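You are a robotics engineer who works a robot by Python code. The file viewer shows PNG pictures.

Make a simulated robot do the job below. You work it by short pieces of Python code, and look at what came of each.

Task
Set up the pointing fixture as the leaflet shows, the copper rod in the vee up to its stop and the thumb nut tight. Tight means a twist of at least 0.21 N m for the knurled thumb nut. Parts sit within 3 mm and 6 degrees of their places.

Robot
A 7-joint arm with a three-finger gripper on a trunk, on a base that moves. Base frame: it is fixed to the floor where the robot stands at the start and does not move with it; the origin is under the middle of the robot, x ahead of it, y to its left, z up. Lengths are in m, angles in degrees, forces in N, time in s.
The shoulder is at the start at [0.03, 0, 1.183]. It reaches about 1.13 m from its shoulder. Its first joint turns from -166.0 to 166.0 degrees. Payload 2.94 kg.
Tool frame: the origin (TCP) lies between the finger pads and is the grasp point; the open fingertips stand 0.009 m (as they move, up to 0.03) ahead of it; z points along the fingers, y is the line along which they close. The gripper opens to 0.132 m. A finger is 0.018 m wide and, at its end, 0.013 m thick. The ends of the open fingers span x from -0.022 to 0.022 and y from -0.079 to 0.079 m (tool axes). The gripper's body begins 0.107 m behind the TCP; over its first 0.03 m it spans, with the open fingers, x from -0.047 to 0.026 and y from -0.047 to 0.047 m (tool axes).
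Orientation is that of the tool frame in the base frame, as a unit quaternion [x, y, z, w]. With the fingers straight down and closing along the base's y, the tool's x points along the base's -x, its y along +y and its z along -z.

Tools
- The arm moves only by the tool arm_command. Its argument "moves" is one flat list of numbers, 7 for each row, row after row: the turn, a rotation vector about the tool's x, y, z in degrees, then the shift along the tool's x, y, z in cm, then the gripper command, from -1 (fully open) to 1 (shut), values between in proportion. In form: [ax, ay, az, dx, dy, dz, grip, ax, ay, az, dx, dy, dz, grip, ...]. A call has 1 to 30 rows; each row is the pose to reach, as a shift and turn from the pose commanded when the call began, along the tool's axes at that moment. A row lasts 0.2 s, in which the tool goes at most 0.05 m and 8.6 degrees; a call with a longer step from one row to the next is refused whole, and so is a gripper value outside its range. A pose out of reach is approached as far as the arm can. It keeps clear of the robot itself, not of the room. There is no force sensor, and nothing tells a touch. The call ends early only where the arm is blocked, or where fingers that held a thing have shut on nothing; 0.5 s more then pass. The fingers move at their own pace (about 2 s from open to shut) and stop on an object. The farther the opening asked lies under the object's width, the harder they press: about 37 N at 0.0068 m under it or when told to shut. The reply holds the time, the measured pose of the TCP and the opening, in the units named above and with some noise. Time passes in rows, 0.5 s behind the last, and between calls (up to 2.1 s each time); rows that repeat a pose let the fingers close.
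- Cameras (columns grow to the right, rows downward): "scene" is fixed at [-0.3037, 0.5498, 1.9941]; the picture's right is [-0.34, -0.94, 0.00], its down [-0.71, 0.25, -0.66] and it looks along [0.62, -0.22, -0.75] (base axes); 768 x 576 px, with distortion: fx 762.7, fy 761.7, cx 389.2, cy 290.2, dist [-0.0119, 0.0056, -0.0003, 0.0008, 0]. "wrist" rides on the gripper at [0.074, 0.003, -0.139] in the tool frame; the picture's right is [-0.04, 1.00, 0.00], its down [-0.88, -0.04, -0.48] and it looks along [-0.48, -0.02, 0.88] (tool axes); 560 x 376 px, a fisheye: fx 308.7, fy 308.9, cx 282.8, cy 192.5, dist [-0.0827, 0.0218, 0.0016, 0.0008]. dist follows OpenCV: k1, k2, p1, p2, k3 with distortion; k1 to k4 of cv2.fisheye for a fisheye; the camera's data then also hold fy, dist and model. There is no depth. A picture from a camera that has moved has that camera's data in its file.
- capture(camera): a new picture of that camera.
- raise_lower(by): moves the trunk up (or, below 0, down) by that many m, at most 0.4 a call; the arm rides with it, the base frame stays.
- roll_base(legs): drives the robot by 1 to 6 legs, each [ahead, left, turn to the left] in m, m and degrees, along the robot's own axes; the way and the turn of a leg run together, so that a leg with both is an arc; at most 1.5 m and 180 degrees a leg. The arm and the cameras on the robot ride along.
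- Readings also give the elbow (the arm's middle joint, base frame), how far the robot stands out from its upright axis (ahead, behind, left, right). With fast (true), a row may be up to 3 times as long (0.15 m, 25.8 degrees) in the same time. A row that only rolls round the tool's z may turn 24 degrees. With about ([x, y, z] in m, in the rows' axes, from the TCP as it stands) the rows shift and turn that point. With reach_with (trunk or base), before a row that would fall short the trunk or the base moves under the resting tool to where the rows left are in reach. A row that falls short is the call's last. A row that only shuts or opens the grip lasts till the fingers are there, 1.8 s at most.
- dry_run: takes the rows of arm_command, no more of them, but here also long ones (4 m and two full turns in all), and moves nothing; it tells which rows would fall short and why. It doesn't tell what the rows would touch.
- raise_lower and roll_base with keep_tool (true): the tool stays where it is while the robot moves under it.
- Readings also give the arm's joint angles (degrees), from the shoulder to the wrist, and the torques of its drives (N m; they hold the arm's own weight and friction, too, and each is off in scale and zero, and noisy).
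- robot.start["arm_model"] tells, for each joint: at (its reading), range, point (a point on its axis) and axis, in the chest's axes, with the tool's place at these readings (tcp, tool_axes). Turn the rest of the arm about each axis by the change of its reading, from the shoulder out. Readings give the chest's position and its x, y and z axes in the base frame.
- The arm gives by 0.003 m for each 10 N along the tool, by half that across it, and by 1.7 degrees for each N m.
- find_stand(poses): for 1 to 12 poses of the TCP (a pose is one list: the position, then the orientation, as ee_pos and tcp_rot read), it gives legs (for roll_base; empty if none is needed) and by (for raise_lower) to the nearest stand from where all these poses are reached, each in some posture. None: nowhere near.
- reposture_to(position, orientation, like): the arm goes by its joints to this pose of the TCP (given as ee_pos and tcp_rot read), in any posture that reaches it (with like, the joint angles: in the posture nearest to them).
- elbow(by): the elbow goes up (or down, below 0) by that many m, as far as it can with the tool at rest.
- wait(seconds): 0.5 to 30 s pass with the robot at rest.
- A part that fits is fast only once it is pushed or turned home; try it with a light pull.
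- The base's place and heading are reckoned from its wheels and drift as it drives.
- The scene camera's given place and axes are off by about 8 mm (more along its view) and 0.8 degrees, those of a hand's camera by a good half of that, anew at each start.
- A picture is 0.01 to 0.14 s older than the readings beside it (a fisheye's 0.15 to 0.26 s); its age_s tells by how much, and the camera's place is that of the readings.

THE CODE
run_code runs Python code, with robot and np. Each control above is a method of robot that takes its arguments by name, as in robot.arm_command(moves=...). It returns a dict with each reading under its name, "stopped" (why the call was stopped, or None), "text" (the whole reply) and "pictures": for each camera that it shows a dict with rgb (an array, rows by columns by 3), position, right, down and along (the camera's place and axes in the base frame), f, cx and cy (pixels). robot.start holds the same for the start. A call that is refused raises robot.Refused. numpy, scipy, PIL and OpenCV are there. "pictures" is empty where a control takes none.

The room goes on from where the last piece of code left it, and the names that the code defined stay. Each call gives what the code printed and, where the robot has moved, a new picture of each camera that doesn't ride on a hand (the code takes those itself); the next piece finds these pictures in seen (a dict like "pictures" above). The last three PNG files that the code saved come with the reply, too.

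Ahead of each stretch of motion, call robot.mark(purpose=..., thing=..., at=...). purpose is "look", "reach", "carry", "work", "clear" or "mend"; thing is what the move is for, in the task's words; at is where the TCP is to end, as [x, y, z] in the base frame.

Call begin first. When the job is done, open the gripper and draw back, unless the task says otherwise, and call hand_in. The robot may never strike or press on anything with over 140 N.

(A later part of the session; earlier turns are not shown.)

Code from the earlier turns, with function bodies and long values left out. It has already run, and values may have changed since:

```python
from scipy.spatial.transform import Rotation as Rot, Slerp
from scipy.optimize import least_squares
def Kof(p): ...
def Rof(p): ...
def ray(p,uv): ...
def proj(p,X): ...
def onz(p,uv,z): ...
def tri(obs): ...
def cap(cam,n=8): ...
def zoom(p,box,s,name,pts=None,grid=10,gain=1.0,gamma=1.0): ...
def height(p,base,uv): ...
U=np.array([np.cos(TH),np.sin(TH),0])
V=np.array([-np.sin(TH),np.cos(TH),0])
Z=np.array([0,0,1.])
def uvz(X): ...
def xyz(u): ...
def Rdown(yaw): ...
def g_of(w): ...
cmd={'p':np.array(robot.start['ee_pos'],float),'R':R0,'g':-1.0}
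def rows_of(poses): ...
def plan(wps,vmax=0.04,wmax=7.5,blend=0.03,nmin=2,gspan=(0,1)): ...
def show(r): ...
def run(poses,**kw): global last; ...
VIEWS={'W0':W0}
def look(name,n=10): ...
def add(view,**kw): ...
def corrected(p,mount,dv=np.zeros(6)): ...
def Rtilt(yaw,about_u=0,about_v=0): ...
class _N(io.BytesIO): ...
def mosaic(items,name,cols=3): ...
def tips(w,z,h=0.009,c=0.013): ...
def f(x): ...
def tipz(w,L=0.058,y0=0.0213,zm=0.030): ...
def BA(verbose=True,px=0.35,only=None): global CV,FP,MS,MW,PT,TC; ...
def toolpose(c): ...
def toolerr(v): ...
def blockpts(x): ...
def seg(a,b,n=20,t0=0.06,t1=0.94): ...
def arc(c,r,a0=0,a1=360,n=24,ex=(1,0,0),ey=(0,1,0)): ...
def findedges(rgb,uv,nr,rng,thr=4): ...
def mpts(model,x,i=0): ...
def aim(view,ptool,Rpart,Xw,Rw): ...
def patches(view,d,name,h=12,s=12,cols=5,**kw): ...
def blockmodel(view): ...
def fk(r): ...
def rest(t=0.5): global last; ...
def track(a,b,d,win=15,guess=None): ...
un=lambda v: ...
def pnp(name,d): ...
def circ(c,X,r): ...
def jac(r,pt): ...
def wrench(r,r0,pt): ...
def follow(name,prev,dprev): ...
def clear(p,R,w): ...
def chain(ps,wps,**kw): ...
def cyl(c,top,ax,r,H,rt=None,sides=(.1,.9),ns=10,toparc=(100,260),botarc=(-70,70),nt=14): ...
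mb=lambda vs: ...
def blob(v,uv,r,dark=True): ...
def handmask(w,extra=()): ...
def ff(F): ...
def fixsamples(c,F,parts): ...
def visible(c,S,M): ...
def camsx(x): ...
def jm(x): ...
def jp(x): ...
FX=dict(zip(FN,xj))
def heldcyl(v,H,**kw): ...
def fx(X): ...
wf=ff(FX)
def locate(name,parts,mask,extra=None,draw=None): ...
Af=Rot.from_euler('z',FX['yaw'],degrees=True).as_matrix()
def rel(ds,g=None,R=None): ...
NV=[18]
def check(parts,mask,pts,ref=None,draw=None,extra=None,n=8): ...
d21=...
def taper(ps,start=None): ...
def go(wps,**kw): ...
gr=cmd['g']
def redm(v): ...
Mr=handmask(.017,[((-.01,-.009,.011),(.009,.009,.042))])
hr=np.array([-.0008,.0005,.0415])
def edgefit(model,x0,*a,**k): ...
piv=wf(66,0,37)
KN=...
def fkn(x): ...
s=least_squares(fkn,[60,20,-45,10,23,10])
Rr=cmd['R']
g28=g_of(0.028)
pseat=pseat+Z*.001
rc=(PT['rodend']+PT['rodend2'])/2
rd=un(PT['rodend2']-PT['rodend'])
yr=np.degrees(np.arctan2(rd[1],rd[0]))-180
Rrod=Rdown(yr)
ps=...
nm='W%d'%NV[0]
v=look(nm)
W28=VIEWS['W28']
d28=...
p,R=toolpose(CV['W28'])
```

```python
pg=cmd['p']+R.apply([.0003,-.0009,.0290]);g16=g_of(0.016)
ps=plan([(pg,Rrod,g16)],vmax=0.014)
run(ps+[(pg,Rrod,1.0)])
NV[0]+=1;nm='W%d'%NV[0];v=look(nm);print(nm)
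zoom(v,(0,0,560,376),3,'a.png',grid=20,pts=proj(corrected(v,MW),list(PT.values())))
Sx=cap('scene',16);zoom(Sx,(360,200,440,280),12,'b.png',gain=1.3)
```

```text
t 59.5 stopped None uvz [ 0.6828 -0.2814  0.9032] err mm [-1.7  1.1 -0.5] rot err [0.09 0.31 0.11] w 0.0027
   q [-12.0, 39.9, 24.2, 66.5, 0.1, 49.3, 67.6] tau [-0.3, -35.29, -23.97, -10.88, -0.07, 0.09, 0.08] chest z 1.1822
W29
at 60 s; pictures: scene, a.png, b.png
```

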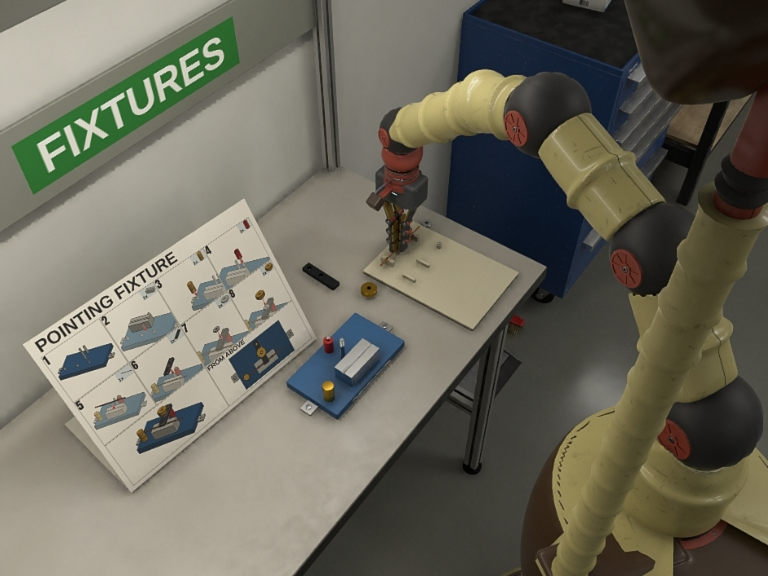

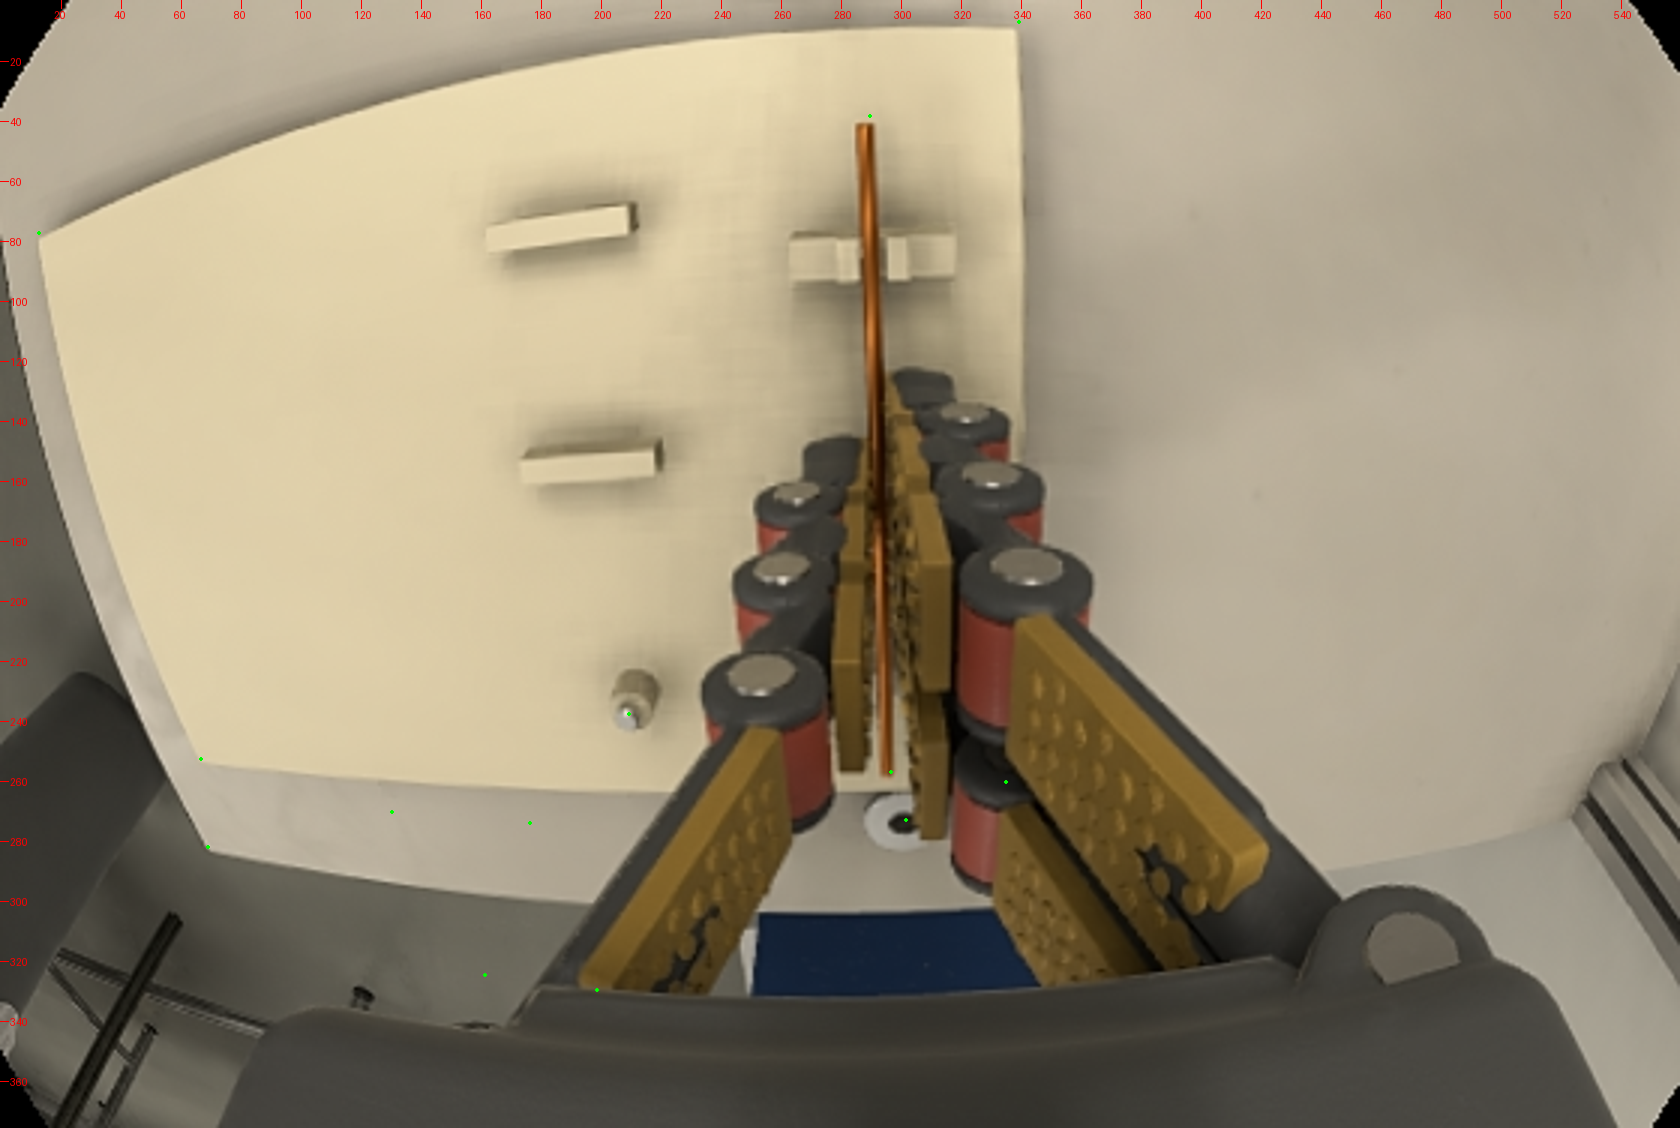

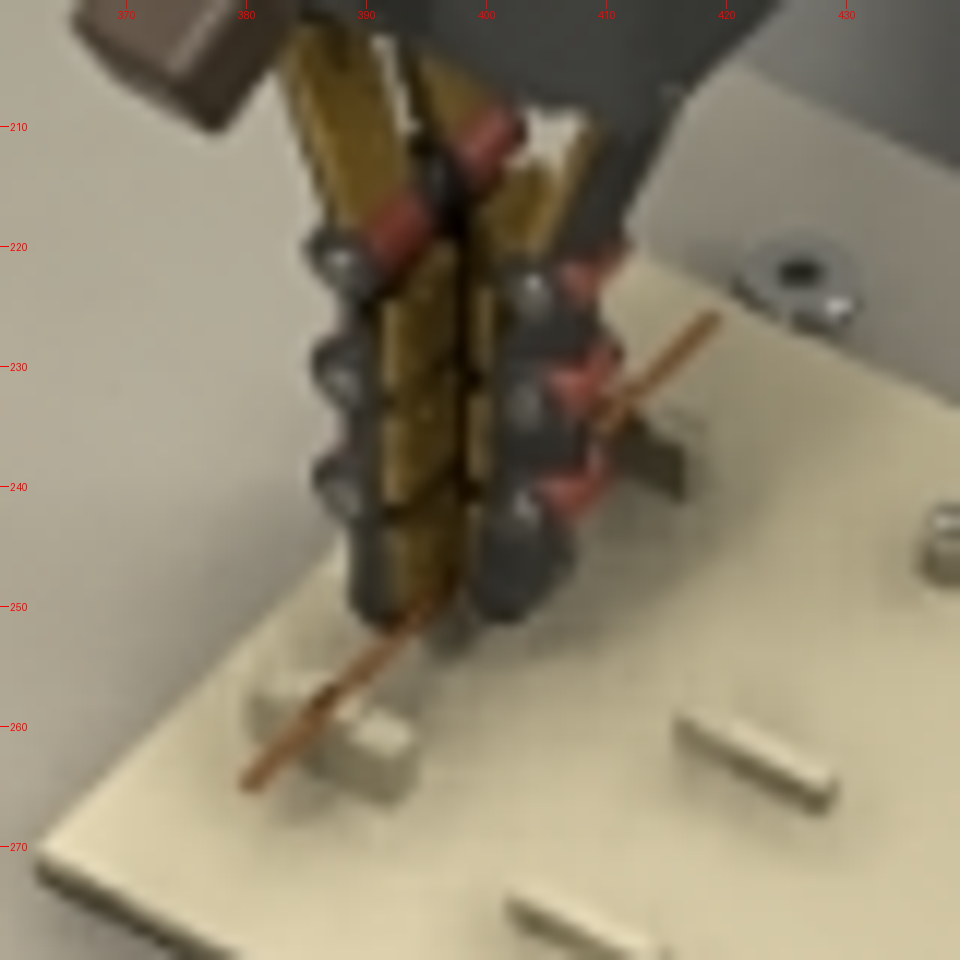

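```python
W29=VIEWS['W29']
p,R=pnp('W29',dict(tray_far_l=(339,9.4),tray_near_l=(12.8,79.3),tray_near_r=(66.8,253.8),tablecorner=(69.5,283.2),peg=(209.3,238.2),washer=(300.8,273.8)))
print([R.inv().apply(PT[k]-p) for k in('rodend','rodend2')])
for z in(.023,.024,.025): print(z,onz(TC,[(287.7,40.8),(295.3,257.5)],z))
robot.mark(purpose='carry',thing='copper rod',at=wf(0,1,59.5).tolist())
Rv=Rdown(FX['yaw']+FX['byaw']-90);ph=wf(0,-3.5,41+24.3)-xyz([-.0008,.002,.0008])
go([(cmd['p']+Z*.06,Rrod,1.),(xyz([.585,-.12,.985]),Rv,1.),(ph+xyz([0,-.008,.035]),Rv,1.),(ph,Rv,1.)],vmax=0.035,blend=0.04)
Mrod=handmask(.003,[((-.071,-.002,.022),(.071,.002,.026))])
def stopext(c): return cyl(c,wf(0,81,37.6),-Z,.0099,.037,sides=None,botarc=None,toparc=(0,345),nt=20)
nm,p,R=check('pb',Mrod,[[0,0,.0243]],draw='a.png',n=12)
```

```text
pnp dv [-0.81  1.09  0.64] [ 0.1  -0.06 -0.03] res {'tray_far_l': 0.5, 'tray_near_l': 0.4, 'tray_near_r': 0.3, 'tablecorner': 0.2, 'peg': 0.7, 'washer': 0.5}
W29 true-cmd mm [-0.85  2.28 -0.94] deg [0.17 0.23 0.03]
[array([-0.0715,  0.0006,  0.0224]), array([0.0691, 0.0006, 0.0233])]
0.023 [[ 0.0692 -0.0002  0.023 ]
 [-0.0715 -0.0001  0.023 ]]
0.024 [[ 0.0692 -0.0002  0.024 ]
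 [-0.0724 -0.0001  0.024 ]]
0.025 [[ 0.0692 -0.0002  0.025 ]
 [-0.0732 -0.0001  0.025 ]]
t 63.0 stopped None uvz [0.5709 0.0086 0.939 ] err mm [-0.6  2.3  0.8] rot err [0.   0.   0.18] w 0.0027
   q [-36.6, 15.5, 33.8, 93.1, 0.1, 37.4, 93.1] tau [-0.11, -25.26, -21.25, -9.51, 0.01, 0.06, 0.09] chest z 1.1817
fit [-0.46  0.7   1.12  0.23 -0.24  0.4 ] sd [0.21 0.24 0.22 1.03 1.03 0.67] n 59 med px 0.11
W30 true-cmd mm [0.26 3.29 1.05] deg [0.11 0.19 0.15]
  point [ 0.97 -2.16 41.25]
at 63 s; pictures: scene, a.png
```

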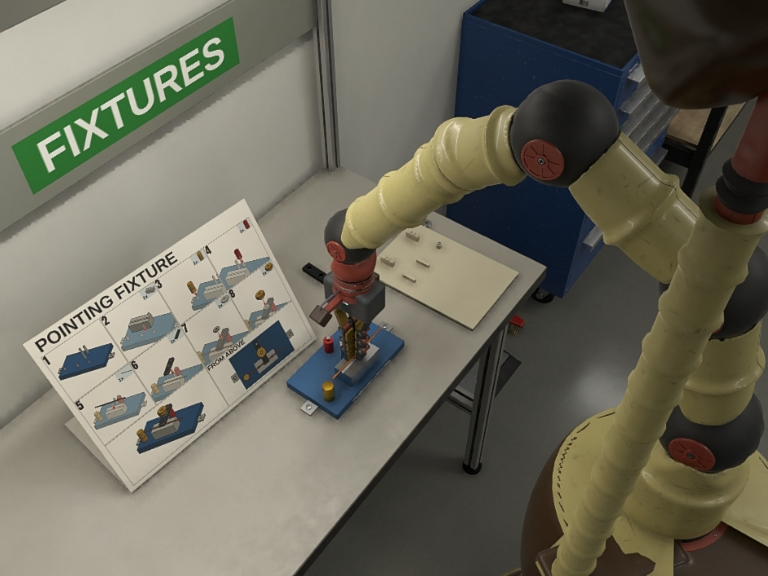

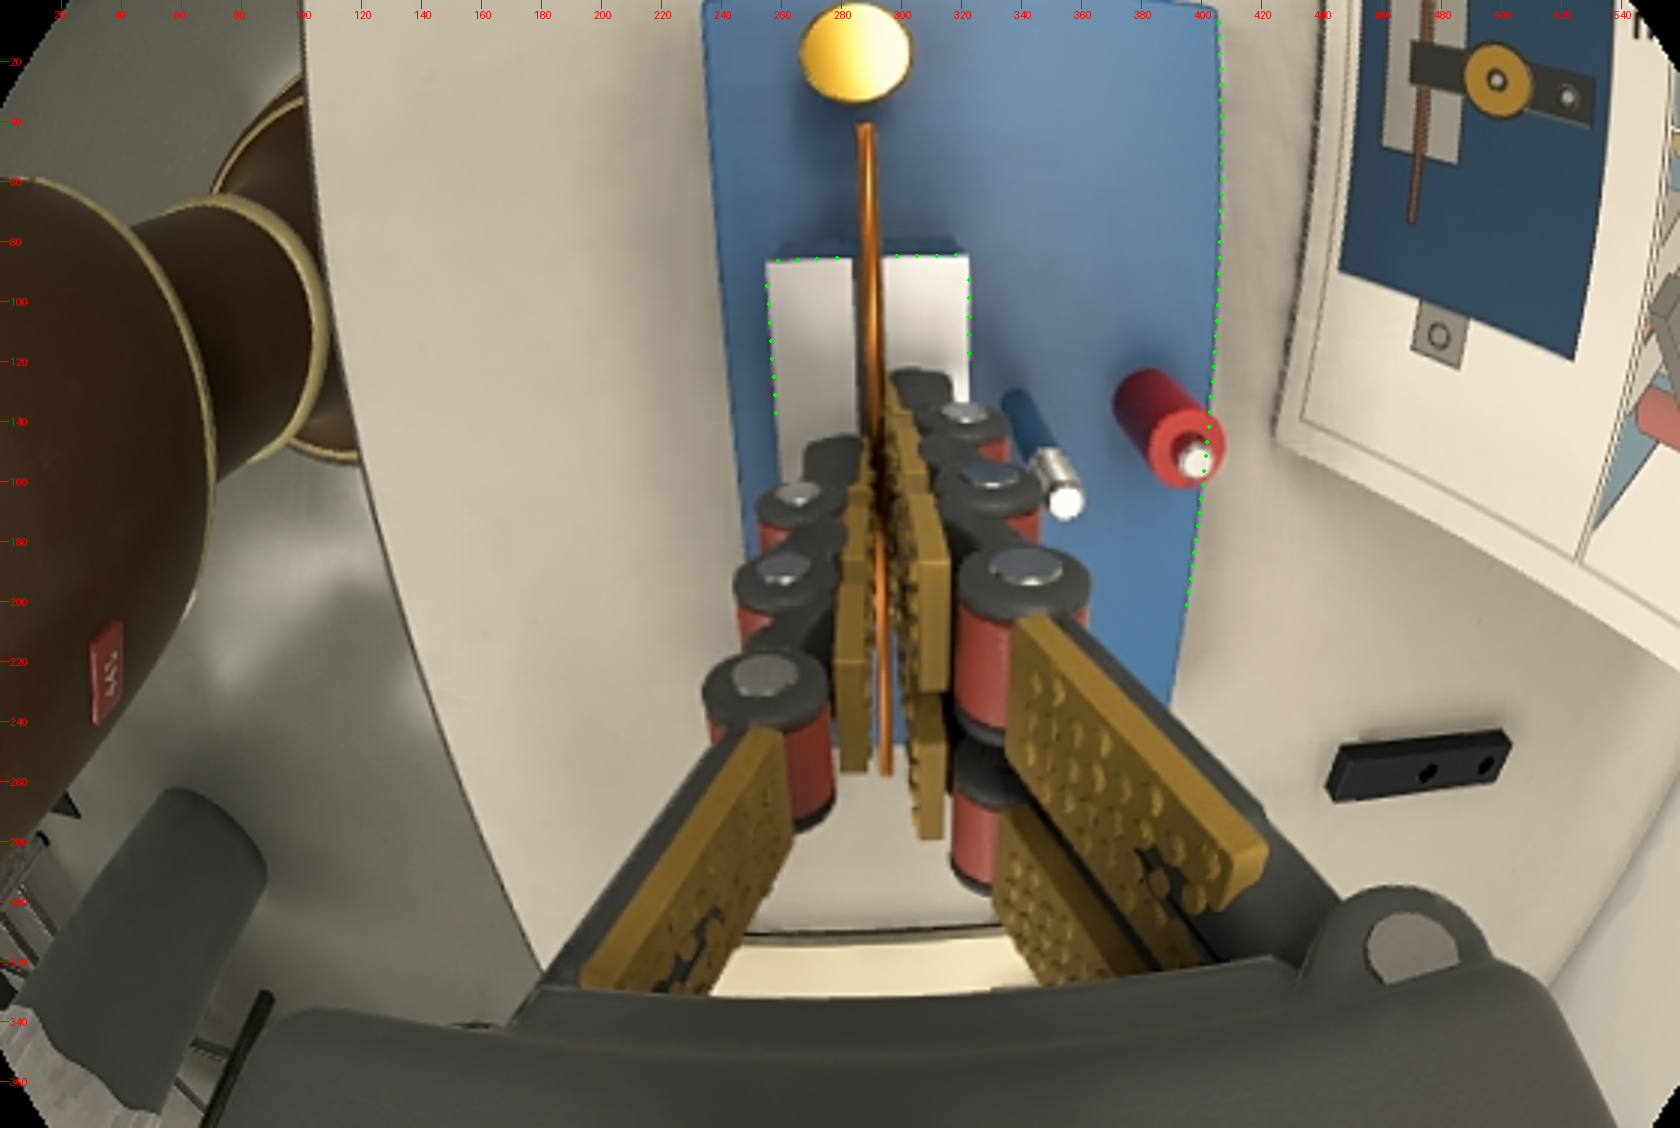

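```python
def rodext(c): return np.r_[cyl(c,wf(0,81,37.6),-Z,.0099,.037,sides=None,botarc=None,toparc=(0,345),nt=20)]
p,R=locate('W30','pbt',Mrod);print([fx(p+R.apply(q)) for q in([.0692,-.0002,.0226],[-.071,-.0001,.0226],[0,0,.0273])])
xs=edgefit(lambda x:[(CV['W30'],VIEWS['W30']['rgb'],arc(wf(x[0],x[1],37.6),x[2]*.001,n=30))],[0,81,10])
rel([(-.4,.6,-2),(-.7,1.5,-4.5),(-.7,2.3,-6),(-.7,3,-6.4),(-.7,3.3,-6.5),(-.7,3.35,-6.5)])
nm,p,R=check('pbt',Mrod,[[.0692,-.0002,.0226],[-.071,-.0001,.0226],[0,0,.0273]],'W30',n=12)
zoom(VIEWS[nm],(240,0,370,180),7,'a.png')
```

```text
fit [-0.72  0.68  0.96  0.07 -1.56  0.03] sd [0.3  0.21 0.28 0.91 1.56 0.58] n 72 med px 0.12
W30 true-cmd mm [0.11 3.27 0.92] deg [0.02 0.09 0.12]
[array([ 0.9748, 66.9863, 42.8458]), array([  0.4606, -73.2128,  42.7924]), array([ 0.8646, -2.2121, 38.1192])]
fit [ 0.09 80.81  9.39] sd [0.09 0.12 0.08] n 25 med px 0.19
t 64.3 stopped None uvz [0.5698 0.0109 0.9342] err mm [-1.   1.2  2.5] rot err [-0.1  -0.05  0.02] w 0.0027
   q [-36.8, 15.7, 34.1, 93.2, -0.1, 36.8, 93.6] tau [-1.25, -23.41, -18.95, -7.38, 0.38, 0.09, 0.02] chest z 1.1819
fit [ 0.11  0.57  0.14 -0.16 -0.33 -0.64] sd [0.18 0.22 0.21 0.94 0.91 0.71] n 68 med px 0.18
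W31 true-cmd mm [-0.1   1.79  2.34] deg [-0.03  0.03  0.02]
  point [ 0.21 68.84 37.7 ]
  point [ -0.54 -71.36  37.77]
  point [-0.01 -0.37 33.04]
F uvz [ 1.6 -2.6  4.2] M [-0.18  0.36  0.06]
at 64 s; pictures: scene, a.png
```

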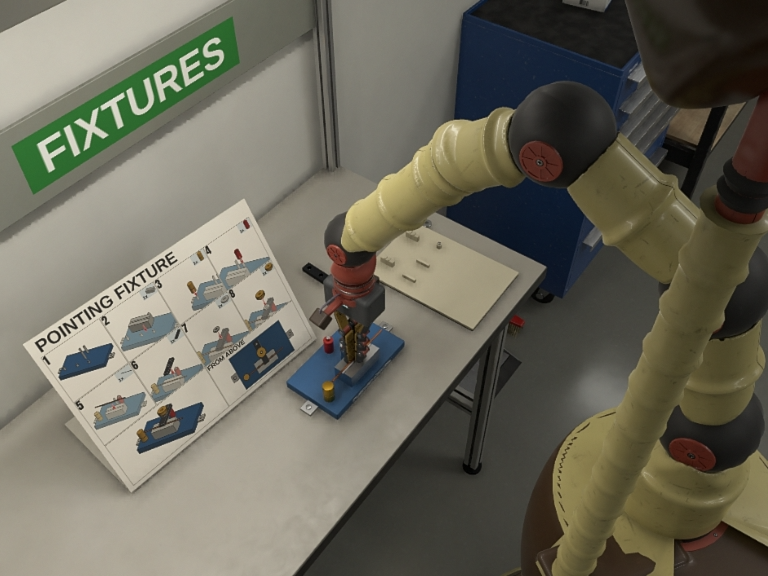

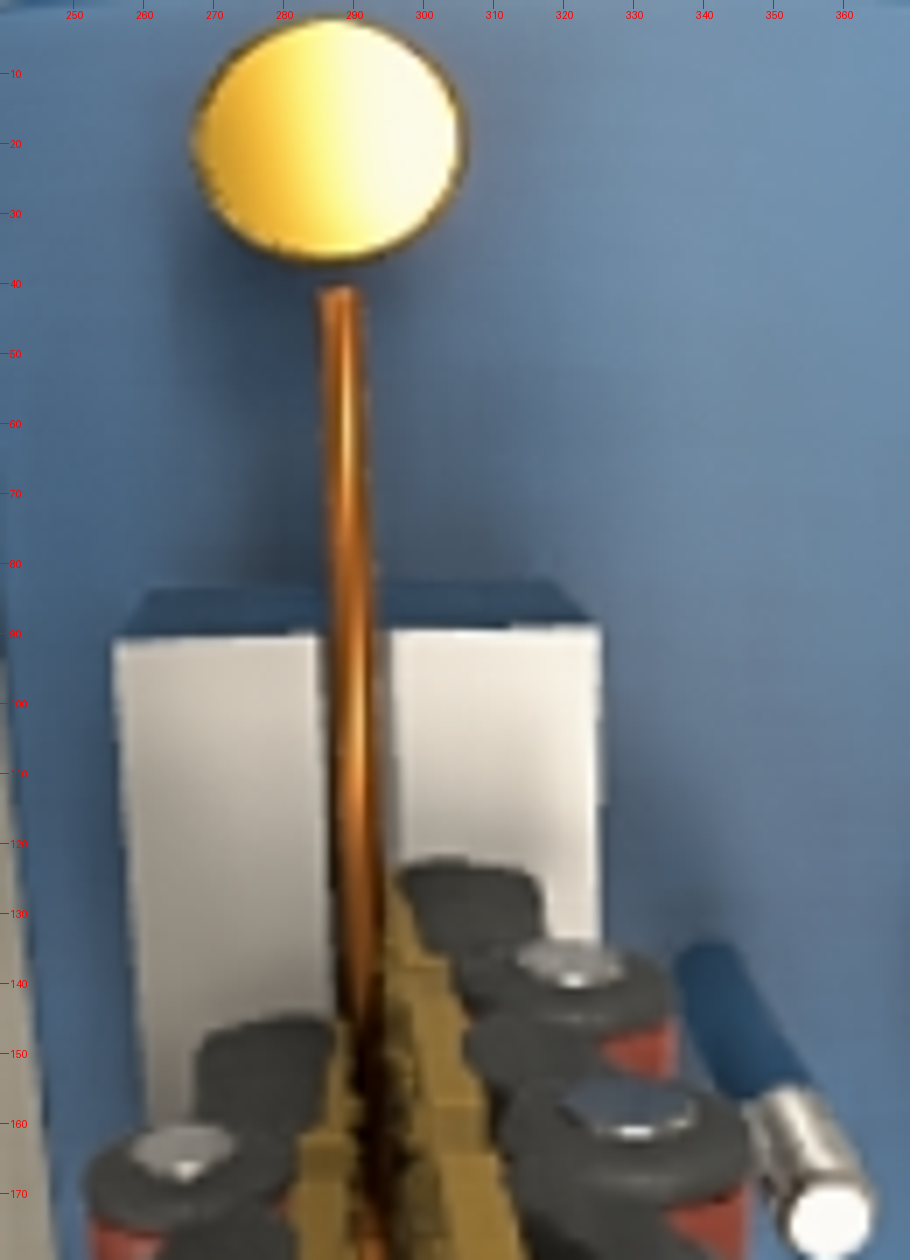

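```python
rel([(.1,0,1.0),(.15,.2,1.7),(.15,.45,1.8),(.15,.5,1.8)])
nm,p,R=check('pbt',Mrod,[[.0692,-.0002,.0226],[-.071,-.0001,.0226],[0,0,.0273]],'W30',n=12)
zoom(VIEWS[nm],(255,10,325,110),12,'a.png')
```

```text
t 65.2 stopped None uvz [0.5693 0.0121 0.9333] err mm [-1.7  1.9 -0.2] rot err [-0.05  0.1   0.28] w 0.0027
   q [-36.9, 15.6, 34.1, 93.3, 0.0, 36.9, 93.5] tau [-0.2, -25.82, -20.68, -8.98, 0.14, 0.0, 0.07] chest z 1.1813
fit [ 0.96  0.18  0.06 -0.15 -1.69 -1.75] sd [0.31 0.21 0.24 0.92 1.55 0.71] n 68 med px 0.19
W32 true-cmd mm [-0.33  2.03  0.77] deg [-0.06  0.08 -0.  ]
  point [ 0.14 69.56 37.9 ]
  point [ -0.67 -70.64  38.04]
  point [-0.11  0.36 33.27]
F uvz [ 0.9 -0.5  0.4] M [-0.11  0.26  0.04]
at 65 s; pictures: scene, a.png
```

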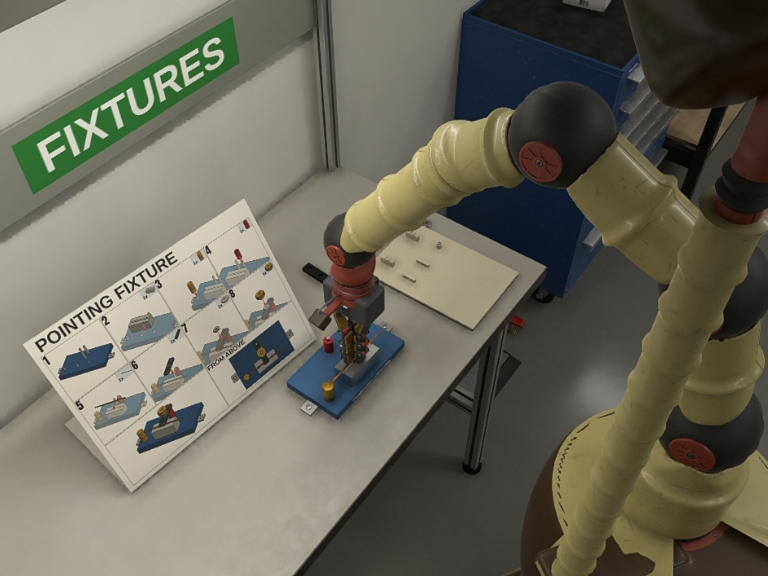

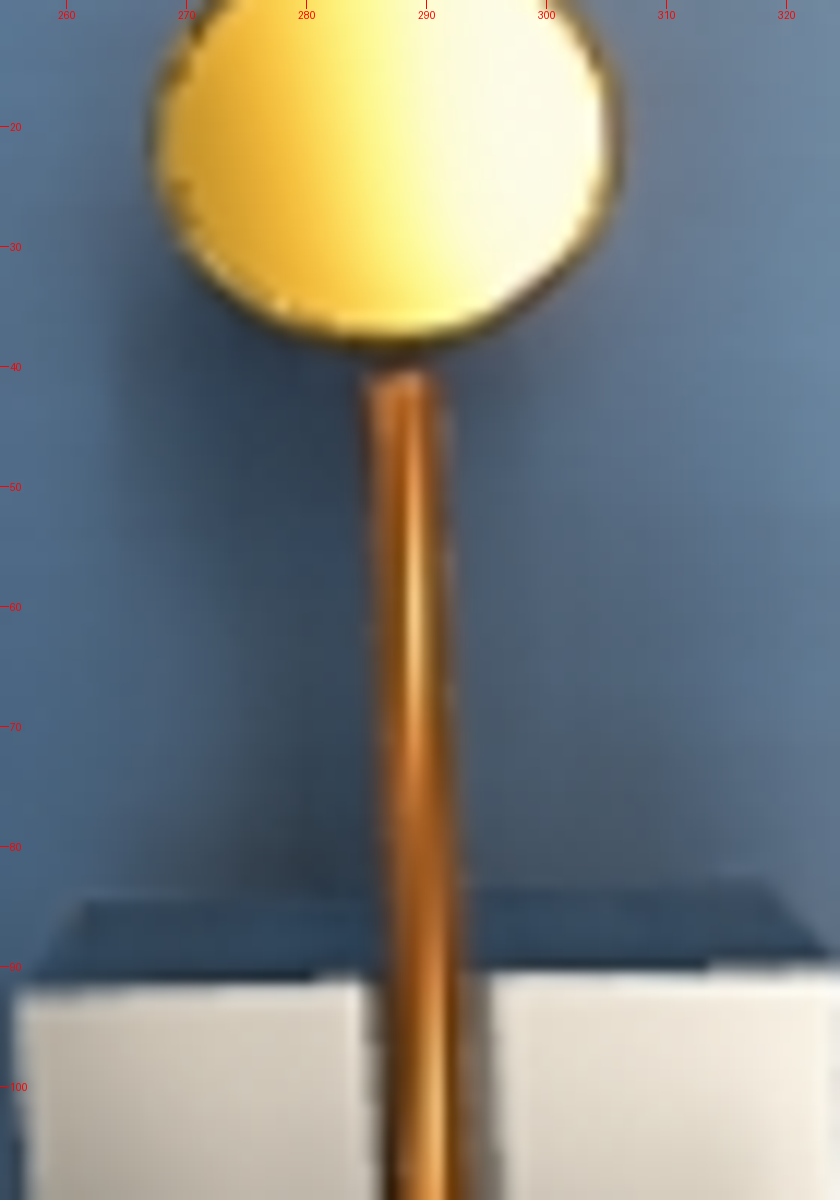

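```python
rel([(.1,.6,0),(.1,.85,0),(.1,.9,0)])
nm,p,R=check('pbt',Mrod,[[.0692,-.0002,.0226],[-.071,-.0001,.0226],[0,0,.0273]],'W30',n=12)
zoom(VIEWS[nm],(255,10,325,110),12,'a.png')
```

```text
t 65.9 stopped None uvz [0.5696 0.0123 0.9332] err mm [-1.4  1.2 -0.3] rot err [-0.    0.26  0.28] w 0.0027
   q [-37.0, 15.7, 34.1, 93.1, 0.0, 37.0, 93.6] tau [-1.81, -23.82, -20.37, -9.5, 0.2, -0.26, 0.08] chest z 1.1818
fit [ 0.24  0.8   0.3  -0.11 -0.86 -1.81] sd [0.27 0.22 0.25 0.93 1.33 0.74] n 68 med px 0.19
W33 true-cmd mm [-0.65  2.75  0.95] deg [ 0.01  0.18 -0.02]
  point [-0.11 71.21 38.16]
  point [ -0.95 -68.99  38.14]
  point [-0.39  2.01 33.45]
F uvz [-1.3 -2.6  3.1] M [ 0.15 -0.06 -0.09]
at 66 s; pictures: scene, a.png
```

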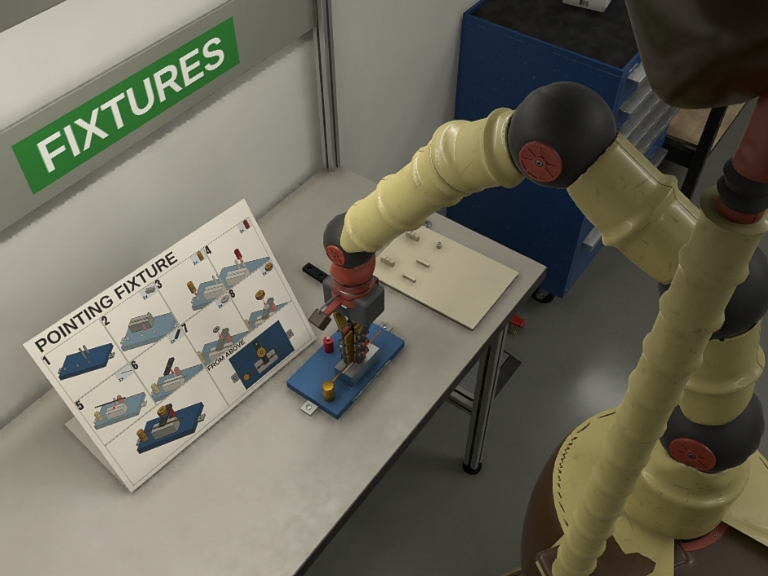

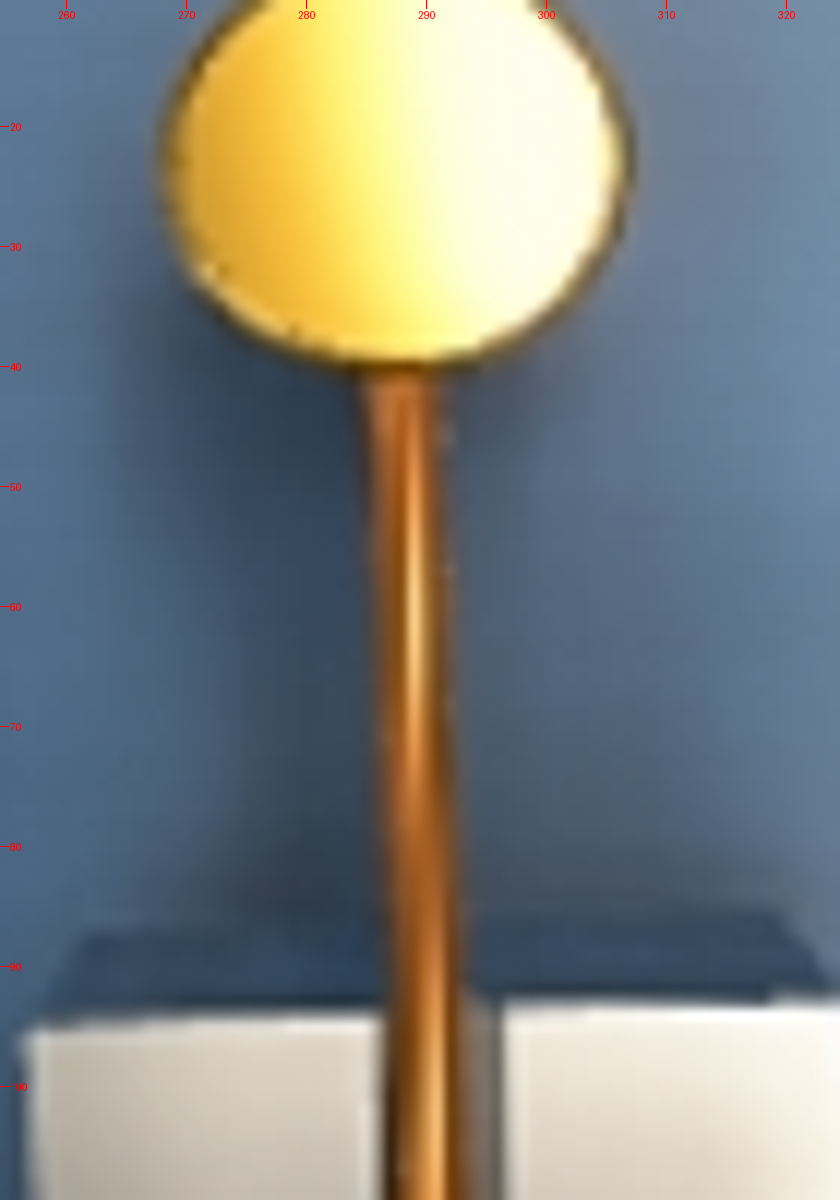

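```python
robot.mark(purpose='clear',thing='copper rod',at=(cmd['p']+Z*.045).tolist())
p0=cmd['p']+Af@np.array([.0004,-.0001,0]);g12=g_of(0.012)
run([(p0,cmd['R'],1.),(p0,cmd['R'],g12),(p0+Z*.002,cmd['R'],g12),(p0+Z*.003,cmd['R'],g12)])
Mrod2=handmask(.012,[((-.071,-.002,.022),(.071,.002,.036))])
nm,p,R=check('pbt',Mrod2,[[0,0,.0273]],'W30',n=12)
zoom(VIEWS[nm],(220,0,370,280),5,'a.png')
zoom(VIEWS[nm],(255,10,325,110),12,'b.png')
```

```text
t 71.8 stopped None uvz [0.5698 0.0123 0.9382] err mm [-1.7  1.3  1.7] rot err [-0.06  0.36  0.18] w 0.0119
   q [-37.0, 16.4, 32.4, 94.1, 0.0, 37.1, 93.6] tau [-0.15, -25.95, -20.79, -8.75, -0.02, 0.04, 0.11] chest z 1.1832
fit [-0.14  1.44 -0.38 -0.11  0.04  0.3 ] sd [0.18 0.19 0.19 0.78 0.92 0.71] n 55 med px 0.15
W34 true-cmd mm [ 0.2   3.54 -0.68] deg [0.03 0.29 0.18]
  point [ 0.8   2.71 34.82]
F uvz [1.3 0.1 0.2] M [0.02 0.35 0.02]
at 72 s; pictures: scene, a.png, b.png
```

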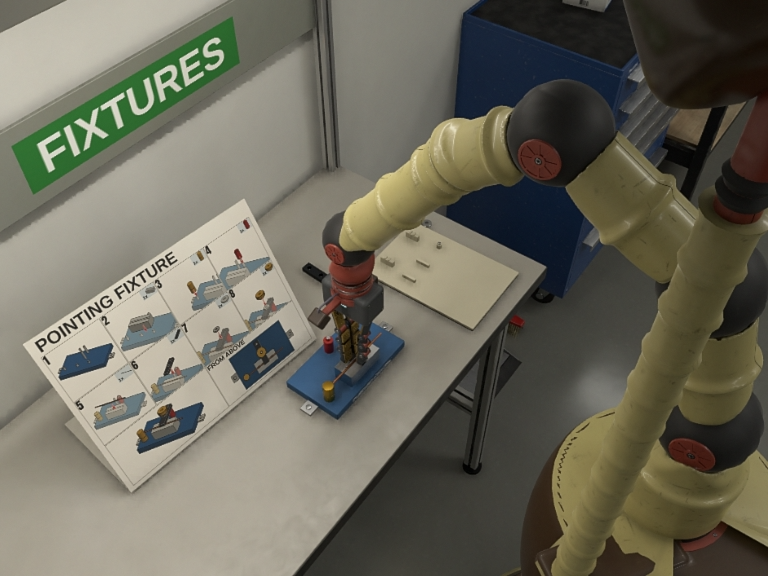

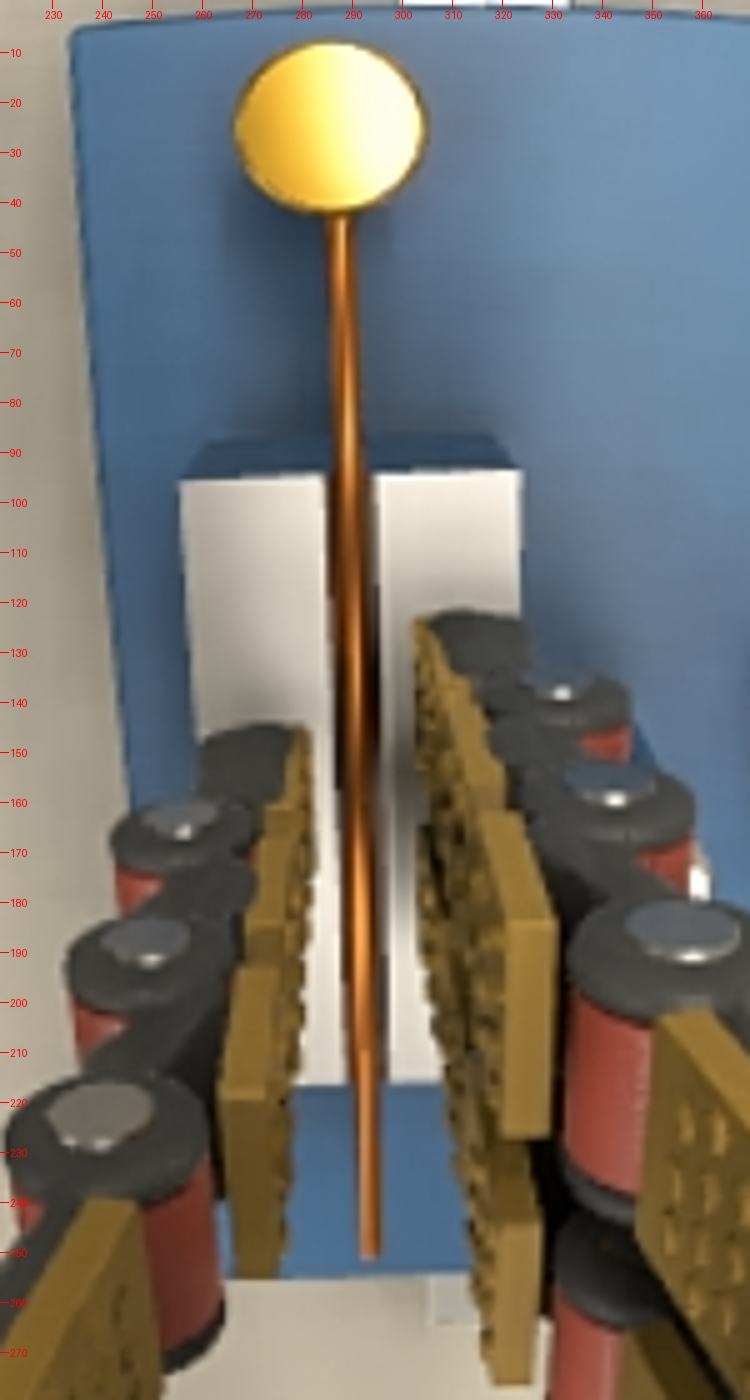

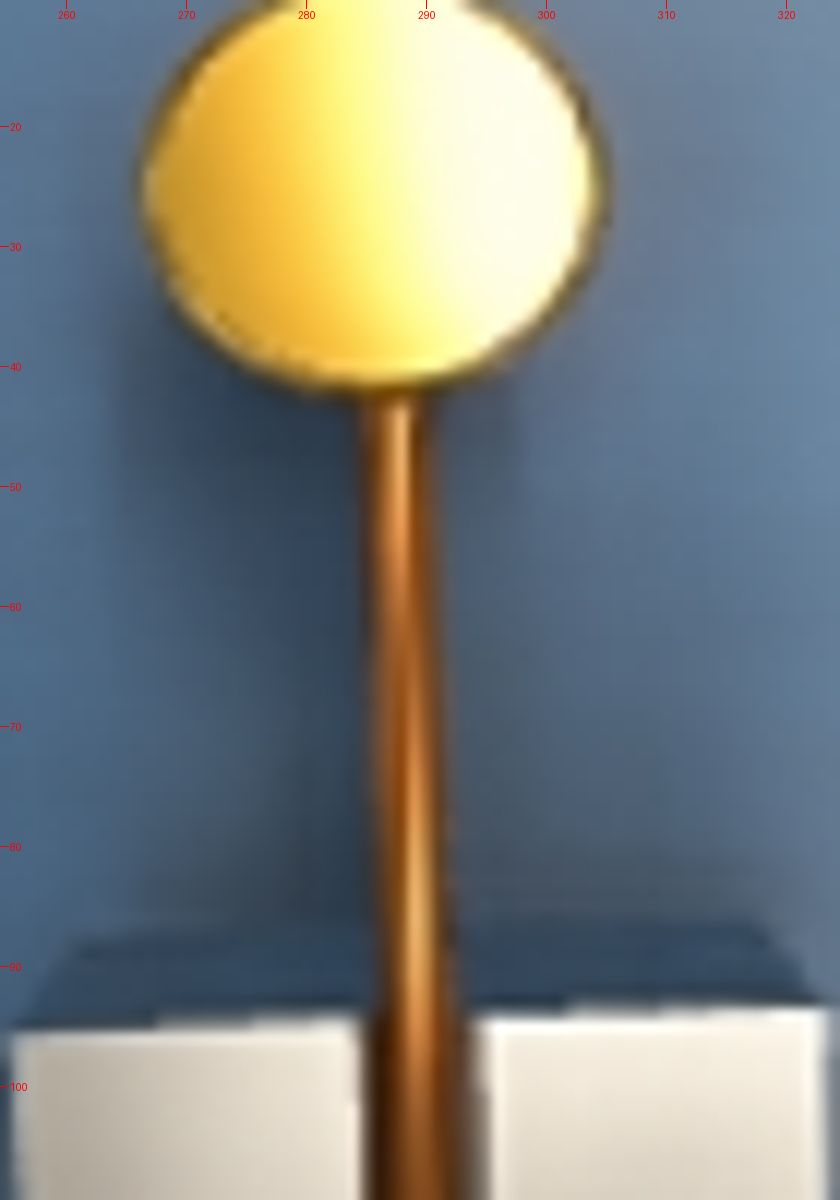

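```python
print(last['text'][:400])
print('rod far end',fx(onz(CV[nm],(293.3,250.7),wf(0,0,30.3)[2])))
sd_=un((PT['sh1']-PT['sh2'])*[1,1,0]);ys=np.degrees(np.arctan2(sd_[1],sd_[0]));print(ys,uvz(PT['sh2']),uvz(PT['sh1']))
Rs=Rdown(ys);sg=PT['sh2']+sd_*.010;g36=g_of(0.036)
robot.mark(purpose='reach',thing='strap',at=(sg+Z*.023).tolist())
ps=taper(plan([(cmd['p']+Z*.052,cmd['R'],g12),(xyz([.70,-.125,.975]),Rdown(ys-15),g36),(sg+xyz([.001,-.002,.05]),Rs,g36)],vmax=0.035,blend=0.02,wmax=8))
print(min(clear(p,R,.036).min() for p,R,g in ps),len(ps))
assert min(clear(p,R,.036).min() for p,R,g in ps)>20
run(ps)
NV[0]+=1;nm='W%d'%NV[0];v=look(nm,16);print(nm)
zoom(v,(0,0,560,376),3,'a.png',grid=20,pts=proj(corrected(v,MW),list(PT.values())))
Sx=cap('scene',24);zoom(Sx,(300,320,400,420),12,'b.png',gain=1.2,pts=proj(CV['S0'],[wf(0,l,30.2) for l in(-69,-55,-40,40,50,60,70)]))
```

```text
time: 71.8
ee_pos: [0.4655, 0.3288, 0.9382]
tcp_rot: [0.474, 0.881, -0.003, -0.001]
gripper_width: 0.0119
joint angles: [-37.0, 16.4, 32.4, 94.1, 0.0, 37.1, 93.6]
joint torques: [-0.15, -25.95, -20.79, -8.75, -0.02, 0.04, 0.11]
elbow: [0.2357, 0.154, 1.5141]
joints allow a turn about the tool's z of: [70.0, -260.0]
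trunk travel left (down, up): [-0.246, 0.294]
robot x, y, heading: [-0.0031, -0.001
rod far end [ -0.7926 -69.8071  30.3   ]
30.1929651580489 [ 0.7728 -0.1302  0.866 ] [ 0.8047 -0.1323  0.866 ]
58.0 18
t 76.1 stopped None uvz [ 0.7822 -0.1305  0.9165] err mm [-1.5  2.3  0.5] rot err [-0.11  0.04  0.08] w 0.0359
   q [-25.4, 48.5, 18.0, 56.6, 0.0, 56.6, -4.8] tau [-0.11, -38.39, -24.61, -11.73, -0.01, -0.04, 0.08] chest z 1.182
W35
at 76 s; pictures: scene, a.png, b.png
```

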